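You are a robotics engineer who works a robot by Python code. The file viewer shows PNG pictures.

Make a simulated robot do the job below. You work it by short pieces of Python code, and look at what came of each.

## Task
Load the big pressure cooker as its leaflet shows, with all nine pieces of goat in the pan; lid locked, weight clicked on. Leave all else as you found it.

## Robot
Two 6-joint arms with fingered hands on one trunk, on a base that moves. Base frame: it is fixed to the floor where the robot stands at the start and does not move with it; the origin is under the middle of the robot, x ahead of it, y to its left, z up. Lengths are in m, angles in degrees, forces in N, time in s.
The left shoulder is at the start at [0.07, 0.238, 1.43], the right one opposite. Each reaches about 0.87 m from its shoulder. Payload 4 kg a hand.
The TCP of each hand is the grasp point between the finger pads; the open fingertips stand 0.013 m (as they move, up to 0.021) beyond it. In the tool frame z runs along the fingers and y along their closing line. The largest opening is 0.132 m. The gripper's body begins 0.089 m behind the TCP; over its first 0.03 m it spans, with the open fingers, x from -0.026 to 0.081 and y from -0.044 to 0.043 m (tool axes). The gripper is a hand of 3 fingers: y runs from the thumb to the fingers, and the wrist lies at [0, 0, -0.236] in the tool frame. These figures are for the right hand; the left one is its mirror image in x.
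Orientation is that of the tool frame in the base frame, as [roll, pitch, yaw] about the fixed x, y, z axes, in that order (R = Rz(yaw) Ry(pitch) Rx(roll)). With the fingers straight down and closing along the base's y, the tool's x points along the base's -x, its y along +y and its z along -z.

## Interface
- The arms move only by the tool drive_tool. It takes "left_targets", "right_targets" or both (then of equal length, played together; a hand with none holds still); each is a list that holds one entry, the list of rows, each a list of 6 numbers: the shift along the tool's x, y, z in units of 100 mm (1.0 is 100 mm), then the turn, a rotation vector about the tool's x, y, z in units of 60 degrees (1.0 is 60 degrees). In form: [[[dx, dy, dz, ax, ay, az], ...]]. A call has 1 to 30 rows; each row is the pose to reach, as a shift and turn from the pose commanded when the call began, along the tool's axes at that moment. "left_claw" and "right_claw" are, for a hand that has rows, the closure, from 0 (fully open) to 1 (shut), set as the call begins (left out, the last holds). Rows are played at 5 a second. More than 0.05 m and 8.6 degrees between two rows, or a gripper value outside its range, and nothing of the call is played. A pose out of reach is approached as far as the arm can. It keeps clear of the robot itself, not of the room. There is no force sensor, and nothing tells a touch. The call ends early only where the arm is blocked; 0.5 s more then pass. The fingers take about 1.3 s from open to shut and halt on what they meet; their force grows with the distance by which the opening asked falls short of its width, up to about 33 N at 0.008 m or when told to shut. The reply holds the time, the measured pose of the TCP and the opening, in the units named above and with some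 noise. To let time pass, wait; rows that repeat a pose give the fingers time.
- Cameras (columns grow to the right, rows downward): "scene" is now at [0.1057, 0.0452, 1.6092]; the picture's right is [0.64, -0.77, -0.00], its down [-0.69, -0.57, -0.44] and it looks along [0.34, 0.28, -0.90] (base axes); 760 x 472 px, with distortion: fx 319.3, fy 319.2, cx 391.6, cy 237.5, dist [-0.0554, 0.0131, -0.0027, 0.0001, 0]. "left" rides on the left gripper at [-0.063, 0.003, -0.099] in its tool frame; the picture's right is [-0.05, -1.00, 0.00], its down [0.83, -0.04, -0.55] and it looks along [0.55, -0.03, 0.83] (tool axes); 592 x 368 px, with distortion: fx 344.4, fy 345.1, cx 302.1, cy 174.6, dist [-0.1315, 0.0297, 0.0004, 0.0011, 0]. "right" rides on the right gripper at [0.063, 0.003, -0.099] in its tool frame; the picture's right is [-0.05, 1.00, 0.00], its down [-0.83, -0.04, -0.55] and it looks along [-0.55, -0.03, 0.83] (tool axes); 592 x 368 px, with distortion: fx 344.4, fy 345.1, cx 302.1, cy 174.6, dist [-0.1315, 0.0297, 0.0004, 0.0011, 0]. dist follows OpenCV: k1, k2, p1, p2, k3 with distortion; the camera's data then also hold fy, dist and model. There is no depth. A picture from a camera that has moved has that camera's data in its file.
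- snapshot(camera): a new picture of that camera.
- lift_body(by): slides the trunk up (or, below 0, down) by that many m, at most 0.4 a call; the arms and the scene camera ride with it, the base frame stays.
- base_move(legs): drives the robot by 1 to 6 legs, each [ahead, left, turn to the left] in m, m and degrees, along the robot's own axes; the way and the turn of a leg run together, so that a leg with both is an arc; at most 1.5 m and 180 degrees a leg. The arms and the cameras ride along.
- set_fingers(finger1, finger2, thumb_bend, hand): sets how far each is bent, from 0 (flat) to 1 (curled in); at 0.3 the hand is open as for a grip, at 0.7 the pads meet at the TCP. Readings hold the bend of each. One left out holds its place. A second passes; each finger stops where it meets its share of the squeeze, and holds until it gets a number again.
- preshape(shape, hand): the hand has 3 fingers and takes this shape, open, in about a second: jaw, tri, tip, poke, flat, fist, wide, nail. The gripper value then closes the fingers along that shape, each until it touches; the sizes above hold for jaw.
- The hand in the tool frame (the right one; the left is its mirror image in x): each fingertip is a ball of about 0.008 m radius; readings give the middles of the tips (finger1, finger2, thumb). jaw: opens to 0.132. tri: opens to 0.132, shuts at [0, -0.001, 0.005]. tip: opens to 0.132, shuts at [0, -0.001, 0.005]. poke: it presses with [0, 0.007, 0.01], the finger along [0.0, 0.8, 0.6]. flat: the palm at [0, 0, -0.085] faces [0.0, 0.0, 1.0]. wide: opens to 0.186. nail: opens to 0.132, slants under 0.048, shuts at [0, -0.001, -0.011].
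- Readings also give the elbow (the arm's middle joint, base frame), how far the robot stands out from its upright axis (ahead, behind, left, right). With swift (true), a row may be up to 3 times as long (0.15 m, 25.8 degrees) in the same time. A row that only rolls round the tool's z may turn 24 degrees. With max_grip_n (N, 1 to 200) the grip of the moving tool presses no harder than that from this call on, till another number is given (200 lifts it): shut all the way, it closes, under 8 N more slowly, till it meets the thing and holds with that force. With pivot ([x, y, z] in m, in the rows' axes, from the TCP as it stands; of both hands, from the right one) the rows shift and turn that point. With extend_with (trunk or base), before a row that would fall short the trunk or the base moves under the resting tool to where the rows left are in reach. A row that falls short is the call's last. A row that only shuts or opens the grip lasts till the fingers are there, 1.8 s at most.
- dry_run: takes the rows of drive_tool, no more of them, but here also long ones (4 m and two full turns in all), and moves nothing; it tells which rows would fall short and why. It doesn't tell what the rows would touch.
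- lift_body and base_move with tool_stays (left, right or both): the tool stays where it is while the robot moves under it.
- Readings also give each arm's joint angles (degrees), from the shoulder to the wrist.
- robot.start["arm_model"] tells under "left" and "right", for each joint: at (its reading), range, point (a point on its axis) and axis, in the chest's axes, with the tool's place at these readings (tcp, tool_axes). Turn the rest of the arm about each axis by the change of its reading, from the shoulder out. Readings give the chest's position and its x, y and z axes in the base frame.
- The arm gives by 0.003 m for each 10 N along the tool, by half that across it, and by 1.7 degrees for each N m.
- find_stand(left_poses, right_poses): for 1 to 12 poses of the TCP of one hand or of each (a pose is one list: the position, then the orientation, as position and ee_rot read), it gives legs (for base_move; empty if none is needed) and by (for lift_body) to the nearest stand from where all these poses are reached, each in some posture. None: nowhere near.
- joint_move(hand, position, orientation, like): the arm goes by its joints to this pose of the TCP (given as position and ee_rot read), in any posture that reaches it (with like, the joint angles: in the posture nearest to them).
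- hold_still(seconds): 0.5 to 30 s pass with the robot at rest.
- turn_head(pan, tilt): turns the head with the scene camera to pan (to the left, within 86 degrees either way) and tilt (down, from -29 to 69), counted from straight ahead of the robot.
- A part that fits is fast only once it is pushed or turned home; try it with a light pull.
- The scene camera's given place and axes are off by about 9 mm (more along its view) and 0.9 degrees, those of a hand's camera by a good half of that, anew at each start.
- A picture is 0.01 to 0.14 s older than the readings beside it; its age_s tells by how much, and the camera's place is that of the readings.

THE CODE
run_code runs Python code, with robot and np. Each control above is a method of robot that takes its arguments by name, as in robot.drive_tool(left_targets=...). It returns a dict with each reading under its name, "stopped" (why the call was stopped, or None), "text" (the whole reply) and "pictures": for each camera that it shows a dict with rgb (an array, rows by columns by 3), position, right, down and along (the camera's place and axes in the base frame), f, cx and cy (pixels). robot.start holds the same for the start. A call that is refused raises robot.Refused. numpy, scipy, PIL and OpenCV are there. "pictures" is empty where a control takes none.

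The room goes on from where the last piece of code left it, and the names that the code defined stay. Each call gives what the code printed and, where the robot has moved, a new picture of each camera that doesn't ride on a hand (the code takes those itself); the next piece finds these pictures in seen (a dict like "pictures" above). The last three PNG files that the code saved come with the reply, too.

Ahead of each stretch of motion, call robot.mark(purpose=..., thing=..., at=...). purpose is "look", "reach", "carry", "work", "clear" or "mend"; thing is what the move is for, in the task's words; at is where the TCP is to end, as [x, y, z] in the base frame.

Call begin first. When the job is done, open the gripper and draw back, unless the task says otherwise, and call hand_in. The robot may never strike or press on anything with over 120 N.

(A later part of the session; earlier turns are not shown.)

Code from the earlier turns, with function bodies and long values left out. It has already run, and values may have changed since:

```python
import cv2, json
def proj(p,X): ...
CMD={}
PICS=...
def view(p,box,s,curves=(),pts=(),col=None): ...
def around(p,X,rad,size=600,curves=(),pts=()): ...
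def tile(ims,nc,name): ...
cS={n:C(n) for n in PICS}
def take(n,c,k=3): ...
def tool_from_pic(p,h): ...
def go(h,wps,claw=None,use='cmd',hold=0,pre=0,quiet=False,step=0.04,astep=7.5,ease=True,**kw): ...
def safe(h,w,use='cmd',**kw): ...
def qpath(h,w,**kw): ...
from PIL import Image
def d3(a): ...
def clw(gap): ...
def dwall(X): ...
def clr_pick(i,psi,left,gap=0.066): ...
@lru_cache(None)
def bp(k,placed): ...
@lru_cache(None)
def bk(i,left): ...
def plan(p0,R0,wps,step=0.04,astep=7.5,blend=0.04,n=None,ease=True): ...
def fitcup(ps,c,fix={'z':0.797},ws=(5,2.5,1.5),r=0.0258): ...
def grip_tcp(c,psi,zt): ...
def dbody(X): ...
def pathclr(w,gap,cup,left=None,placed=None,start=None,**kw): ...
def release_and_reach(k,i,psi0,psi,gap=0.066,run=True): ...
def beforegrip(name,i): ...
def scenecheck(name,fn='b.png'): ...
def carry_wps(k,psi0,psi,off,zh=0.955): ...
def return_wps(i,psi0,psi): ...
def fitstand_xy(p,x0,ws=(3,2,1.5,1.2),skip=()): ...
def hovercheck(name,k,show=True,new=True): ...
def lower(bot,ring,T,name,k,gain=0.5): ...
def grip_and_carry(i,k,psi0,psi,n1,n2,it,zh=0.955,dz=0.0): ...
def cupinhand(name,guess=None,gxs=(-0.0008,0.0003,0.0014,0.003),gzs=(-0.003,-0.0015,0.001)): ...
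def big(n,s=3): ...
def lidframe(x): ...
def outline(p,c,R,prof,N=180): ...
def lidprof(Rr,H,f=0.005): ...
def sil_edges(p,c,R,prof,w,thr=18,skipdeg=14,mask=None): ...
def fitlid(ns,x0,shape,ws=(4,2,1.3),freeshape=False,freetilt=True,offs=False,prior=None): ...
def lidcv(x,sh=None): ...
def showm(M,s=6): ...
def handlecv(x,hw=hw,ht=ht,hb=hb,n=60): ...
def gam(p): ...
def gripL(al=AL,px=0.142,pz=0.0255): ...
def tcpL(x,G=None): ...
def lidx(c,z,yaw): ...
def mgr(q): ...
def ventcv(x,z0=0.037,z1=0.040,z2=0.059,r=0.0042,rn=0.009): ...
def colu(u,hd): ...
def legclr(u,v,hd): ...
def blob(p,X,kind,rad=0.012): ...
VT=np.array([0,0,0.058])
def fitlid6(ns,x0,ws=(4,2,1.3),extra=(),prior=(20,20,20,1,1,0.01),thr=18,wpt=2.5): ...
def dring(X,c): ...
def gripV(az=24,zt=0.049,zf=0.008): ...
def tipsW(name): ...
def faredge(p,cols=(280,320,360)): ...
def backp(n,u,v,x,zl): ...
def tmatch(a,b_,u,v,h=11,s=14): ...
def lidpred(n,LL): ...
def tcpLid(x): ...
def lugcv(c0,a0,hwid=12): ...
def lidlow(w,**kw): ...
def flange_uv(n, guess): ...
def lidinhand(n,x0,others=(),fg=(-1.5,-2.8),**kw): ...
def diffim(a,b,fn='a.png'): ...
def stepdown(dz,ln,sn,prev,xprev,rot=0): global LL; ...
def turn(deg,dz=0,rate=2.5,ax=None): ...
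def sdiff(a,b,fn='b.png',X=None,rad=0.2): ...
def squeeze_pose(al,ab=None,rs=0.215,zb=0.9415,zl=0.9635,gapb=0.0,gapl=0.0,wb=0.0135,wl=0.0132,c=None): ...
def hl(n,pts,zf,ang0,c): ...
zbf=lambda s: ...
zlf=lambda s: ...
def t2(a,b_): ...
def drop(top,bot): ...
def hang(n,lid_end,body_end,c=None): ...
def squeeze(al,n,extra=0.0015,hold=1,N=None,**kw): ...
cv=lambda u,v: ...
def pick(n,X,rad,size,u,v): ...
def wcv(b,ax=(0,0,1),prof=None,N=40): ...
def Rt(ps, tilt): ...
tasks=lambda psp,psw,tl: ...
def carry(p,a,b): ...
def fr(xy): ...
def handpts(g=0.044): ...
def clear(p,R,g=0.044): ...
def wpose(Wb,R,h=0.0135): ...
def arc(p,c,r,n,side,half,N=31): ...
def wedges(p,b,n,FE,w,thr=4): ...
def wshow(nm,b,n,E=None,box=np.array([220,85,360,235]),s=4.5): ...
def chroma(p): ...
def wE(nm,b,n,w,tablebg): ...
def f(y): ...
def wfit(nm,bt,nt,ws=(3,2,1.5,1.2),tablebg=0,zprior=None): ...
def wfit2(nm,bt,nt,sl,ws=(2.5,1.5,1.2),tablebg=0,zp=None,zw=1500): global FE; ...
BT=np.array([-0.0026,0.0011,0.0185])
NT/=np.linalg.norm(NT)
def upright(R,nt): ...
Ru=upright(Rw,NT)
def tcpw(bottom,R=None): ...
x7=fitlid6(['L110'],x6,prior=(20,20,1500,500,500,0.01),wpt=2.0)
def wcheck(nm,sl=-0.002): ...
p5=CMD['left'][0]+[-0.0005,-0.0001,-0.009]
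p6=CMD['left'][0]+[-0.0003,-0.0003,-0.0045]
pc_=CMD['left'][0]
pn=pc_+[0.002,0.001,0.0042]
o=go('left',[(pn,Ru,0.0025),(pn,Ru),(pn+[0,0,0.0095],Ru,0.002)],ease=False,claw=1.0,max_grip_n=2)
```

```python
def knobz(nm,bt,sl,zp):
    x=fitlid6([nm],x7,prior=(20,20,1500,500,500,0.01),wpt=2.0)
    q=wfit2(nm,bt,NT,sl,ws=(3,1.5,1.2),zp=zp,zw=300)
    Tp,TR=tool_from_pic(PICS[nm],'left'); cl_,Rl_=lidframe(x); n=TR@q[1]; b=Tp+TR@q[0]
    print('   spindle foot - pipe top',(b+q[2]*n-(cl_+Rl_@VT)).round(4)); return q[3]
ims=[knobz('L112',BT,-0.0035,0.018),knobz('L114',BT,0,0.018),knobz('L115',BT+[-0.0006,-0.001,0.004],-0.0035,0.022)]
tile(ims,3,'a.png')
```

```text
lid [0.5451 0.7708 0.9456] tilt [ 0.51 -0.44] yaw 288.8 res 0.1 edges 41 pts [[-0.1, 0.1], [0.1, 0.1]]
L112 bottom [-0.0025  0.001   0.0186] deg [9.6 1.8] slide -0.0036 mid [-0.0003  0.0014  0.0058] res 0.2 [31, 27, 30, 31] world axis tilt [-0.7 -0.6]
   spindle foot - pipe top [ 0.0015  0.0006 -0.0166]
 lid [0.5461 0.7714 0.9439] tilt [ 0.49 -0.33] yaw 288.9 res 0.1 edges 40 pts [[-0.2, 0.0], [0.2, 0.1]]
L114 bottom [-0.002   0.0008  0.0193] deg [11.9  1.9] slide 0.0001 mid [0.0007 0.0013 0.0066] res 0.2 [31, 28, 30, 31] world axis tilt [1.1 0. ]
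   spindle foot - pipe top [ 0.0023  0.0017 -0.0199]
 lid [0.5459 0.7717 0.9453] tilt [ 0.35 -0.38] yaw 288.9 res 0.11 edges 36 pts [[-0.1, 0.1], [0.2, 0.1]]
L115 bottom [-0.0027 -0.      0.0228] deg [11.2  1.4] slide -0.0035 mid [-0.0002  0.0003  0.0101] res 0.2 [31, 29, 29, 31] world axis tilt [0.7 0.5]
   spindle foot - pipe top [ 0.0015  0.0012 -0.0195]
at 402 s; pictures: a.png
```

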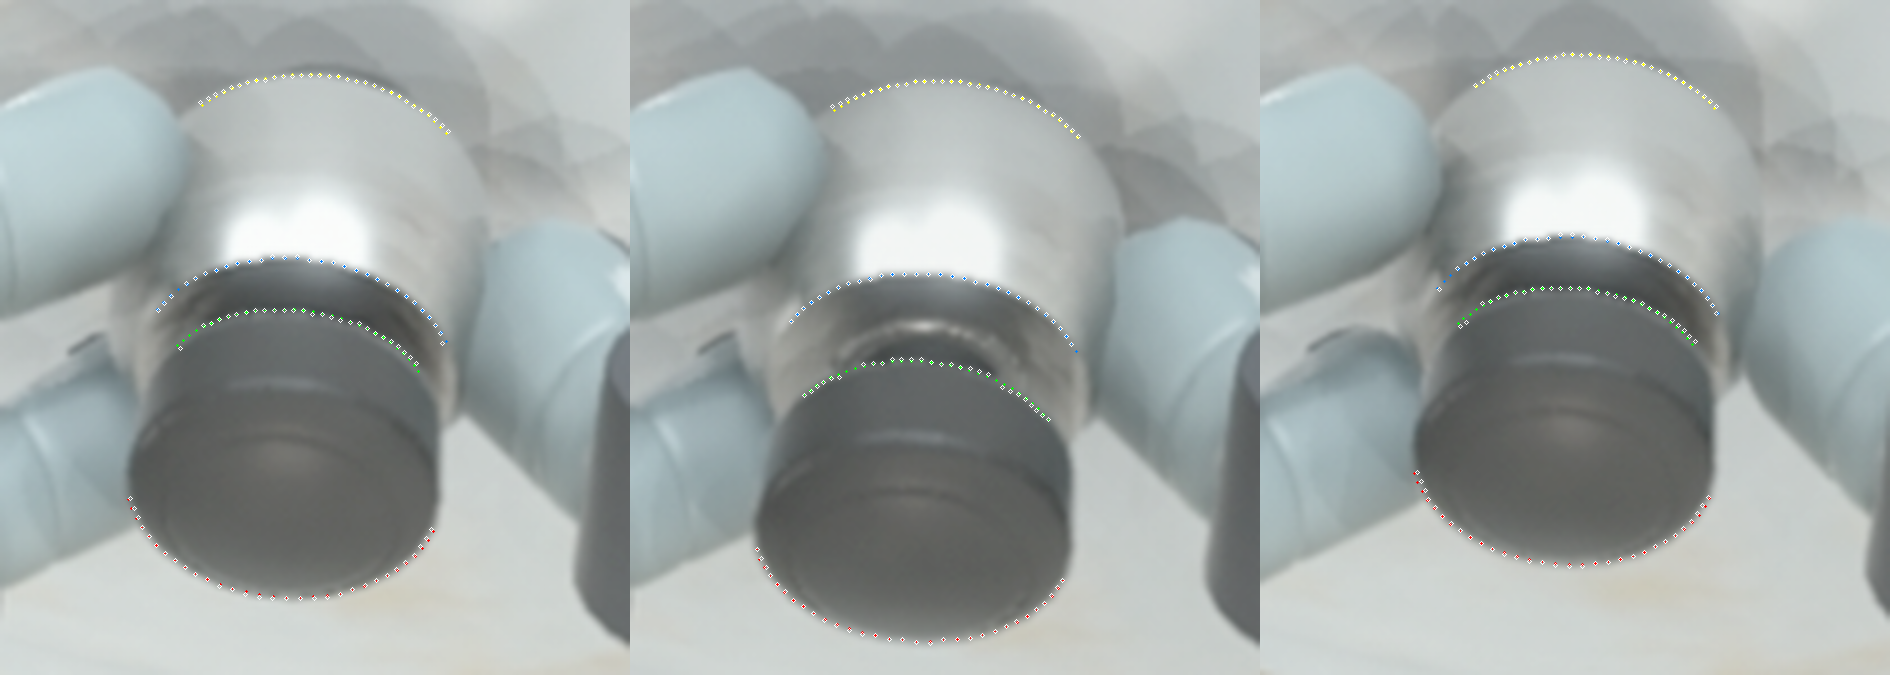

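```python
pc_=CMD['left'][0]
pf=np.array([0.39,0.735,1.11])
w=[(pc_+[-0.004,-0.002,0.045],Ru,0.025),(pf,Ru)]
Q=qpath('left',w); ok=safe('left',w)
if ok:
    robot.mark(purpose='clear',thing='weight',at=pf.tolist())
    o=go('left',w,claw=clw(0.13),pre=2,max_grip_n=200)
    take('L116','left',3); take('S65','scene',3)
    Image.fromarray(cv2.resize(gam(cS['L116'])['rgb'],None,fx=2.5,fy=2.5,interpolation=cv2.INTER_CUBIC)).save('a.png')
    Image.fromarray(cv2.resize(cS['S65']['rgb'],None,fx=2.5,fy=2.5,interpolation=cv2.INTER_CUBIC)).save('b.png')
```

```text
n 8 qmin [-11.  26.   0.  71.  24. -97. -83.] qmax [ 25.  67.   0. 117.  59. -82. -49.] jump 11.4
rows 8 worst 0.0001 margin 18.9 maxjump 11.9 q_end [-12.  70.   0. 117.  61. -79. -48.]
left t 406.7 at [0.3909 0.736  1.1093] err mm [ 0.9  1.  -0.7] rot err [-0.02  0.03 -0.22] gap 0.1295 q [-13.4, 71.0, 0.0, 117.7, 61.1, -77.8, -47.3] chest 1.481
at 407 s; pictures: scene, a.png, b.png
```

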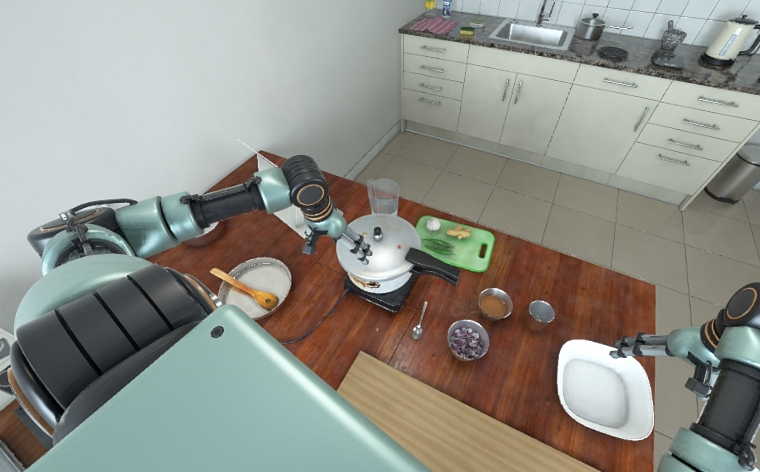

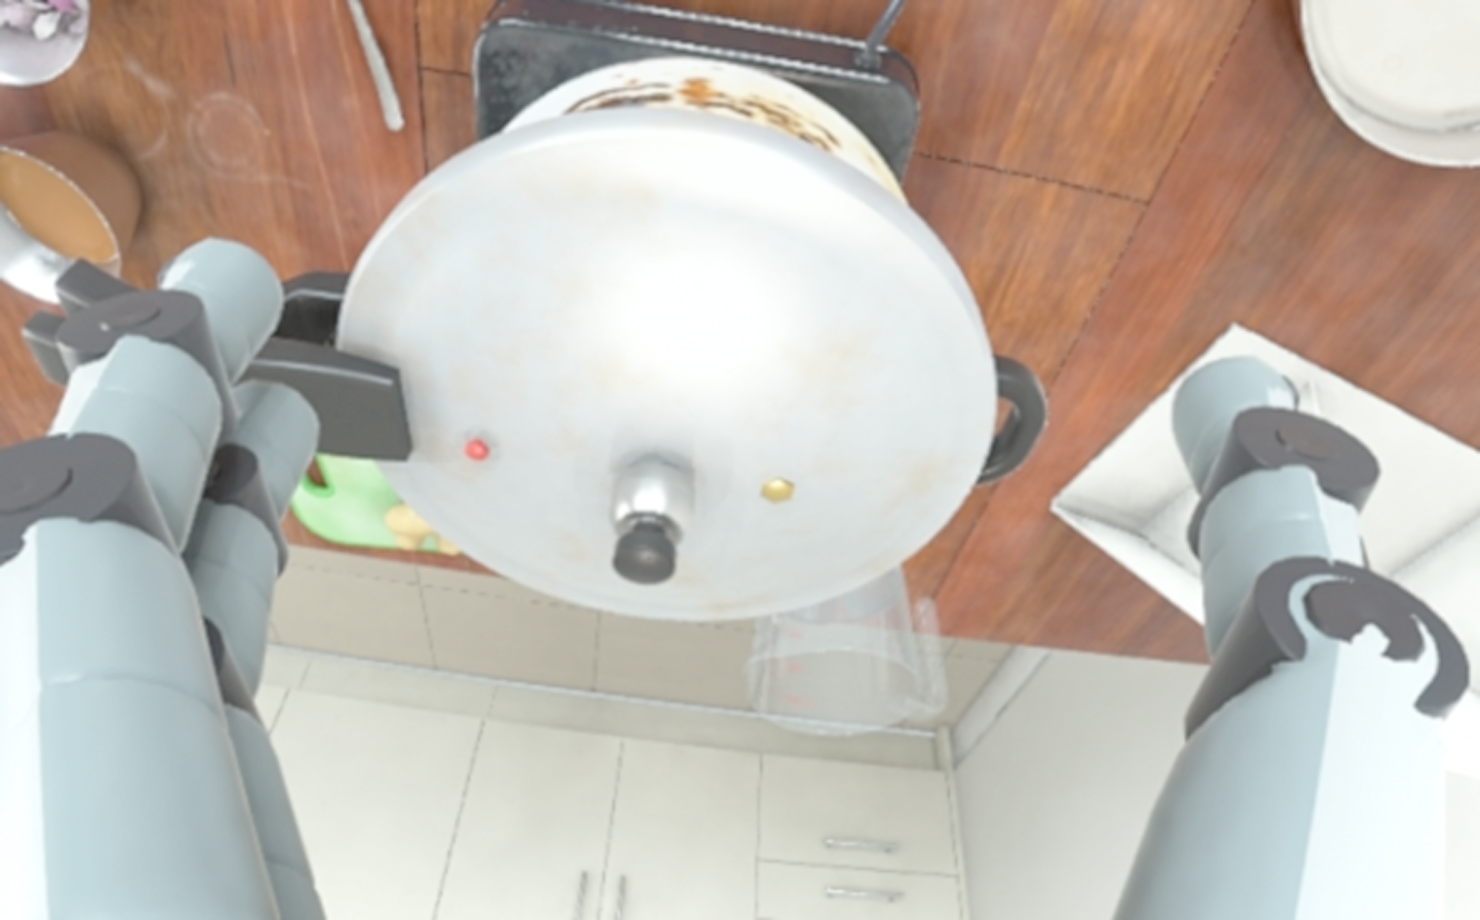

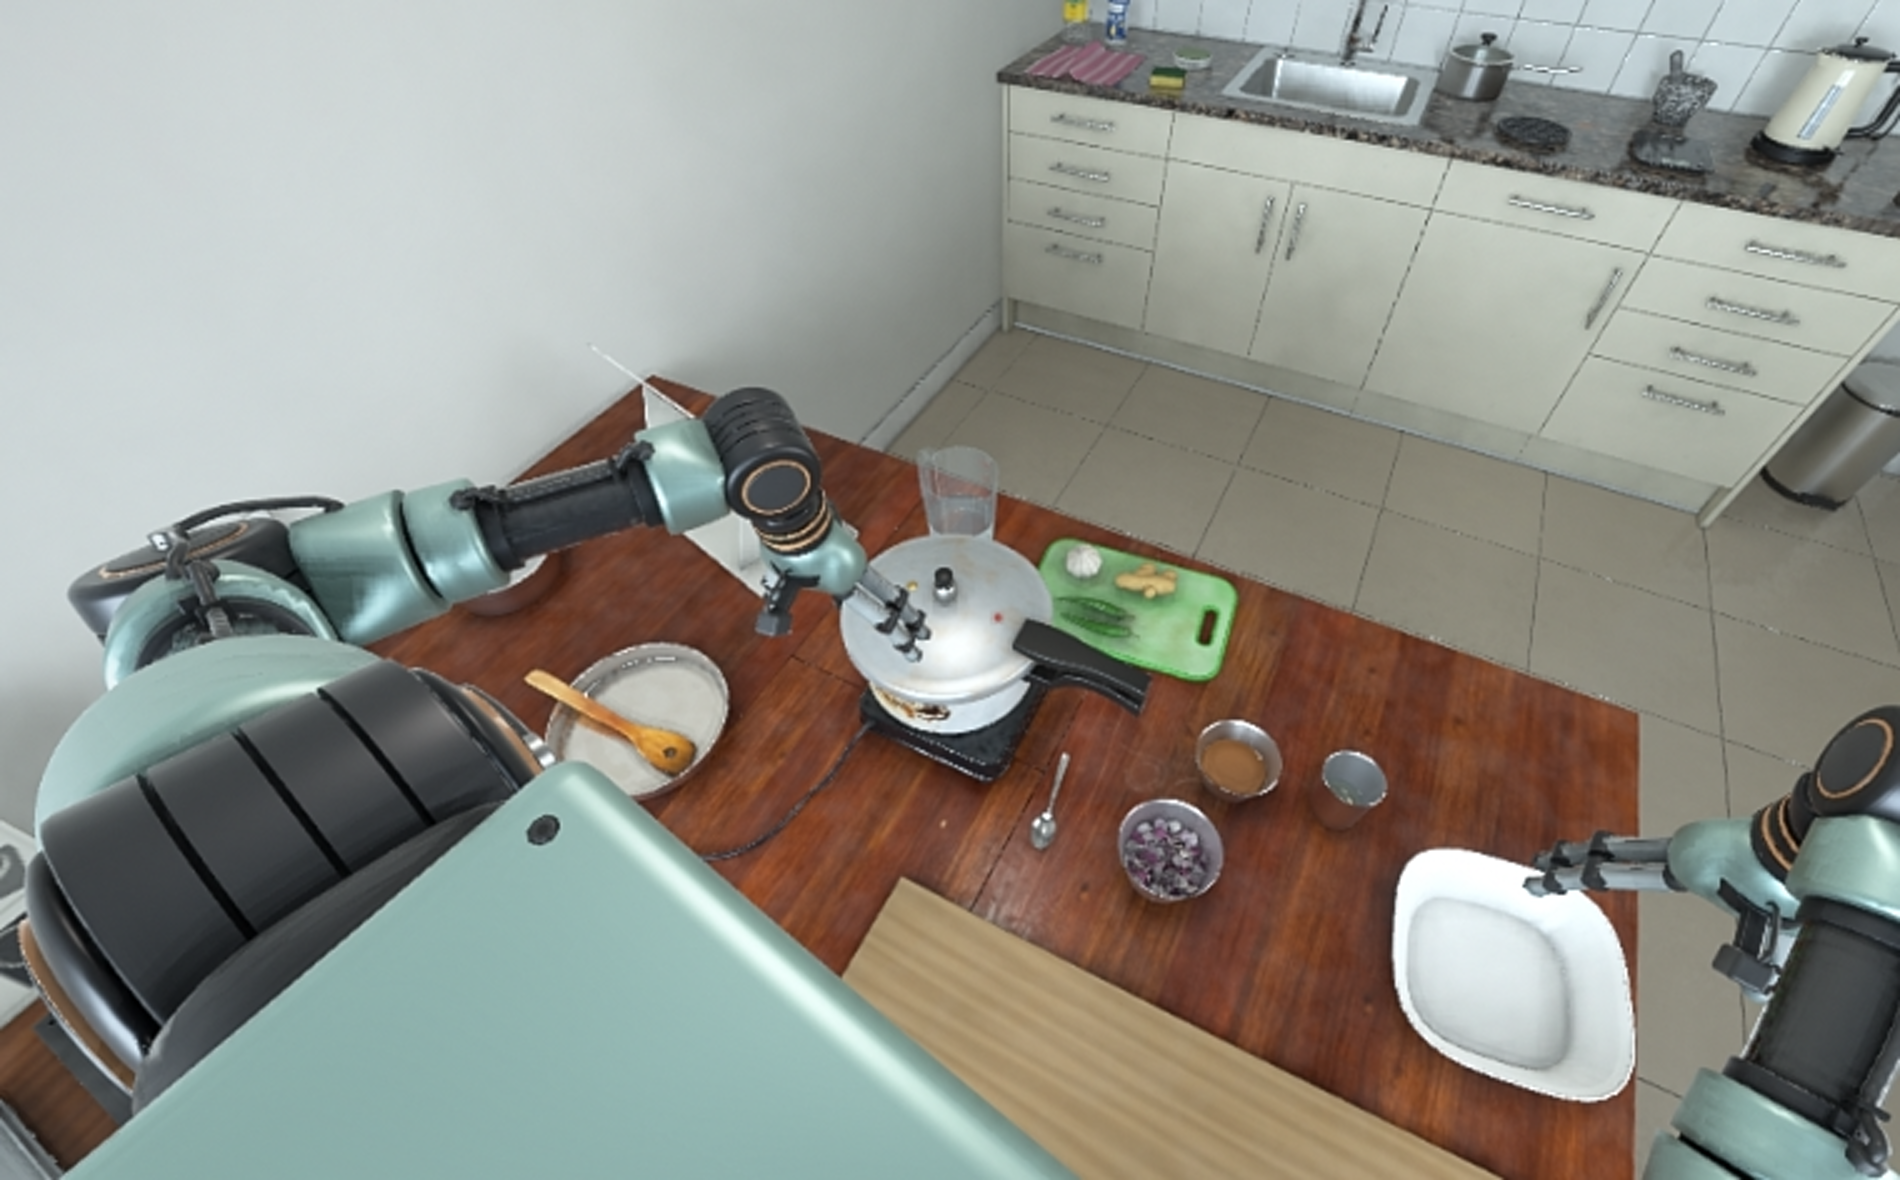

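```python
def ortho(p,zz=0.77,res=0.0016):
    us=np.arange(1.15,0.2,-res); vs=np.arange(1.3,-0.3,-res); U,V=np.meshgrid(us,vs,indexing='ij')
    X=U[...,None]*d3(16.7)+V[...,None]*d3(106.7)+[0,0,zz]; uv=proj(p,X.reshape(-1,3)).reshape(*U.shape,2).astype(np.float32)
    return cv2.remap(p['rgb'],uv[...,0],uv[...,1],cv2.INTER_CUBIC)
first=[n for n in cS if n[0]=='S'][0]; print(first,list(cS)[:12])
tile([ortho(cS[first]),ortho(cS['S65'])],1,'a.png')
xf=fitlid6(['L116'],x7,prior=(20,20,300,100,100,0.01)); 
tile([around(gam(cS['S65']),np.array([0.59,0.63,0.95]),0.15,800),around(gam(cS['L116']),lidframe(xf)[0]+[0,0,0.055],0.04,800,curves=wcv(lidframe(xf)[0]+[0,0,0.0385]))],2,'b.png')
```

```text
S0 ['S0', 'S1', 'S2', 'S3', 'S4', 'S5', 'S6', 'S7', 'L0', 'L3', 'L4', 'L5']
 lid [0.5452 0.7721 0.9464] tilt [-0.08  0.22] yaw 286.9 res 0.19 edges 116 pts [[0.2, 0.1], [-0.2, 2.9]]
at 407 s; pictures: a.png, b.png
```

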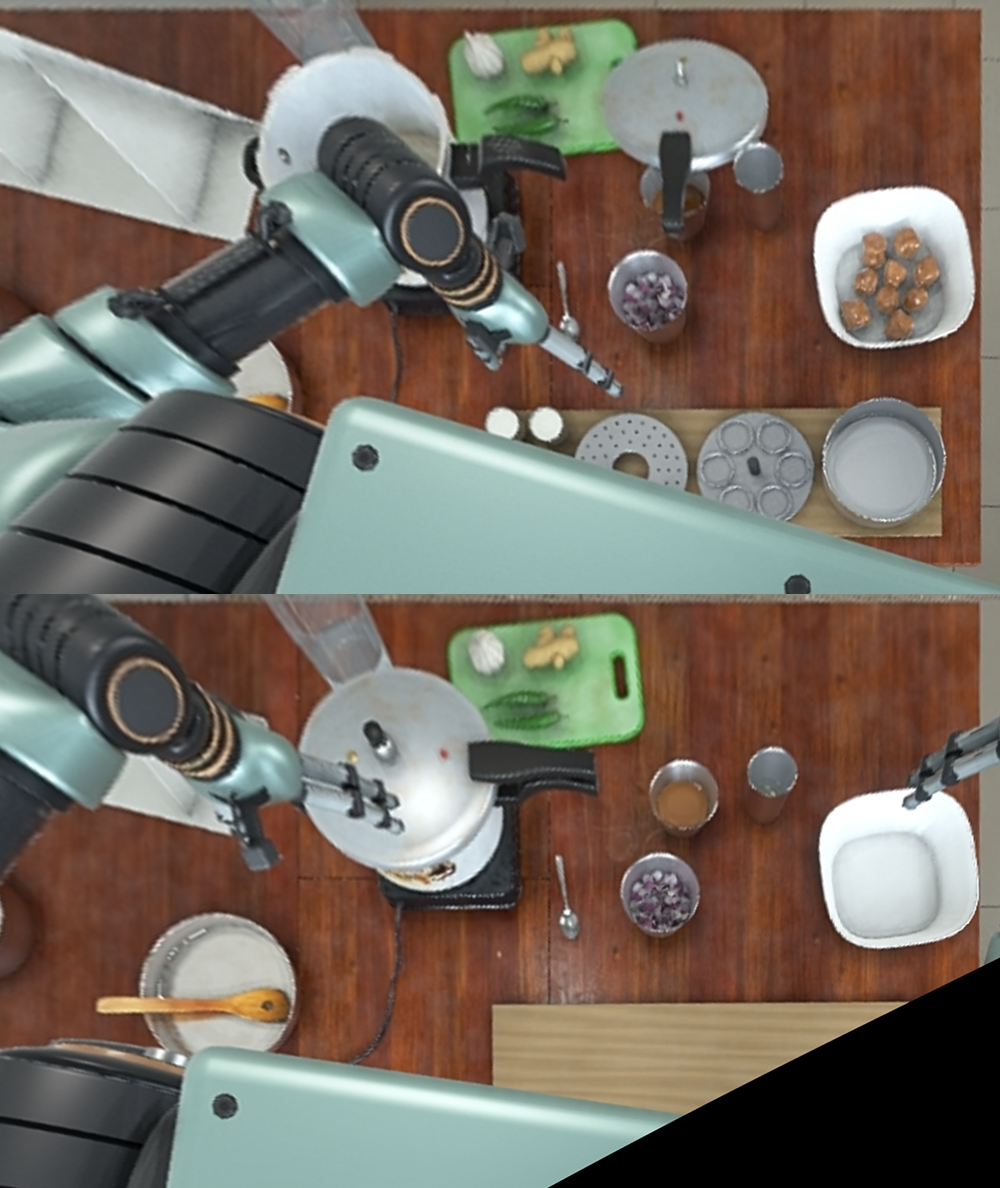

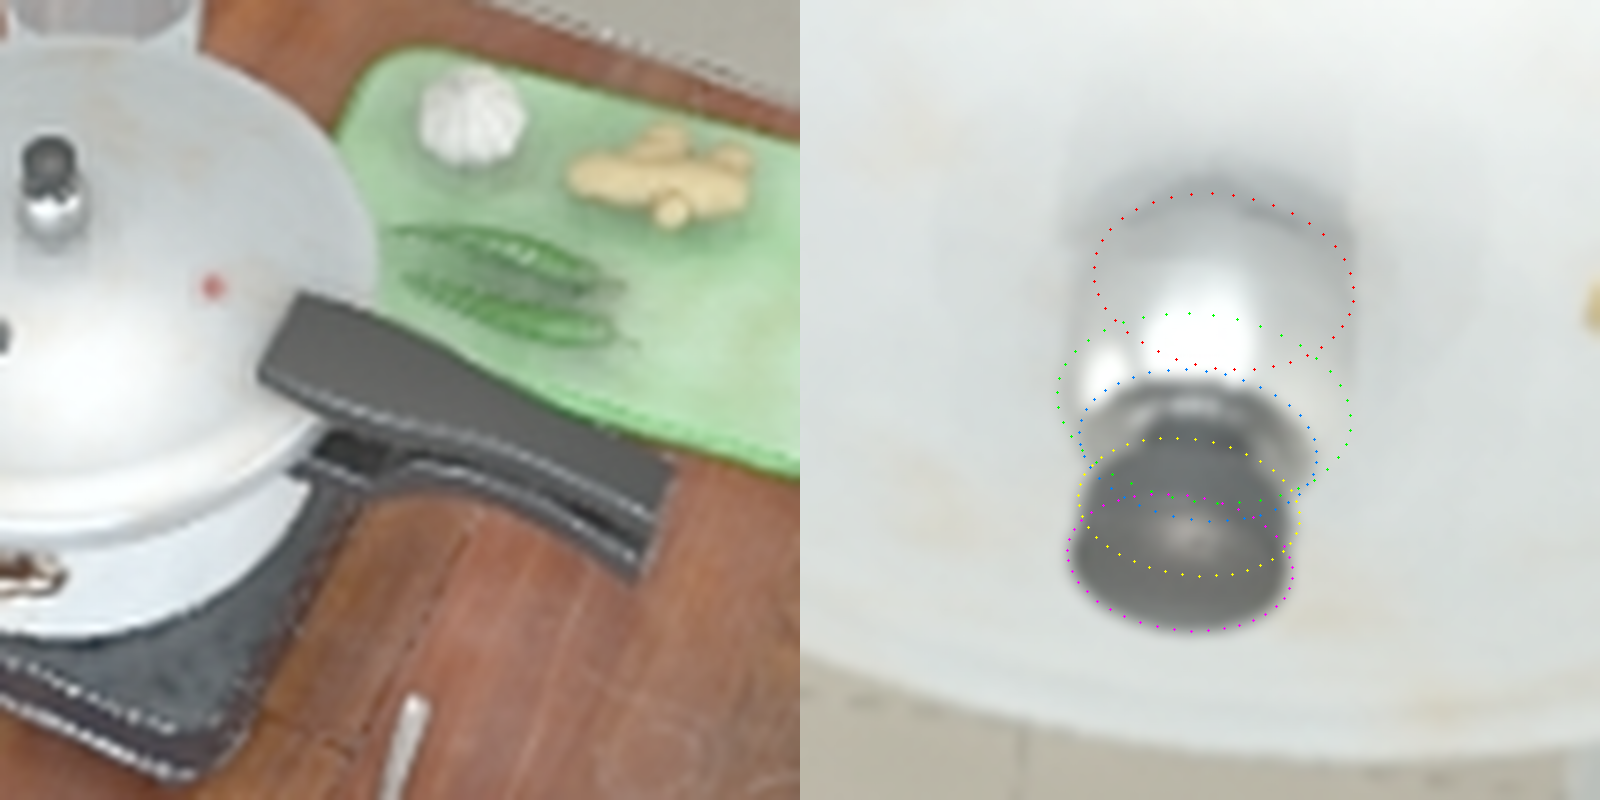

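Request:
hand_in()

```text
Handed in.
```

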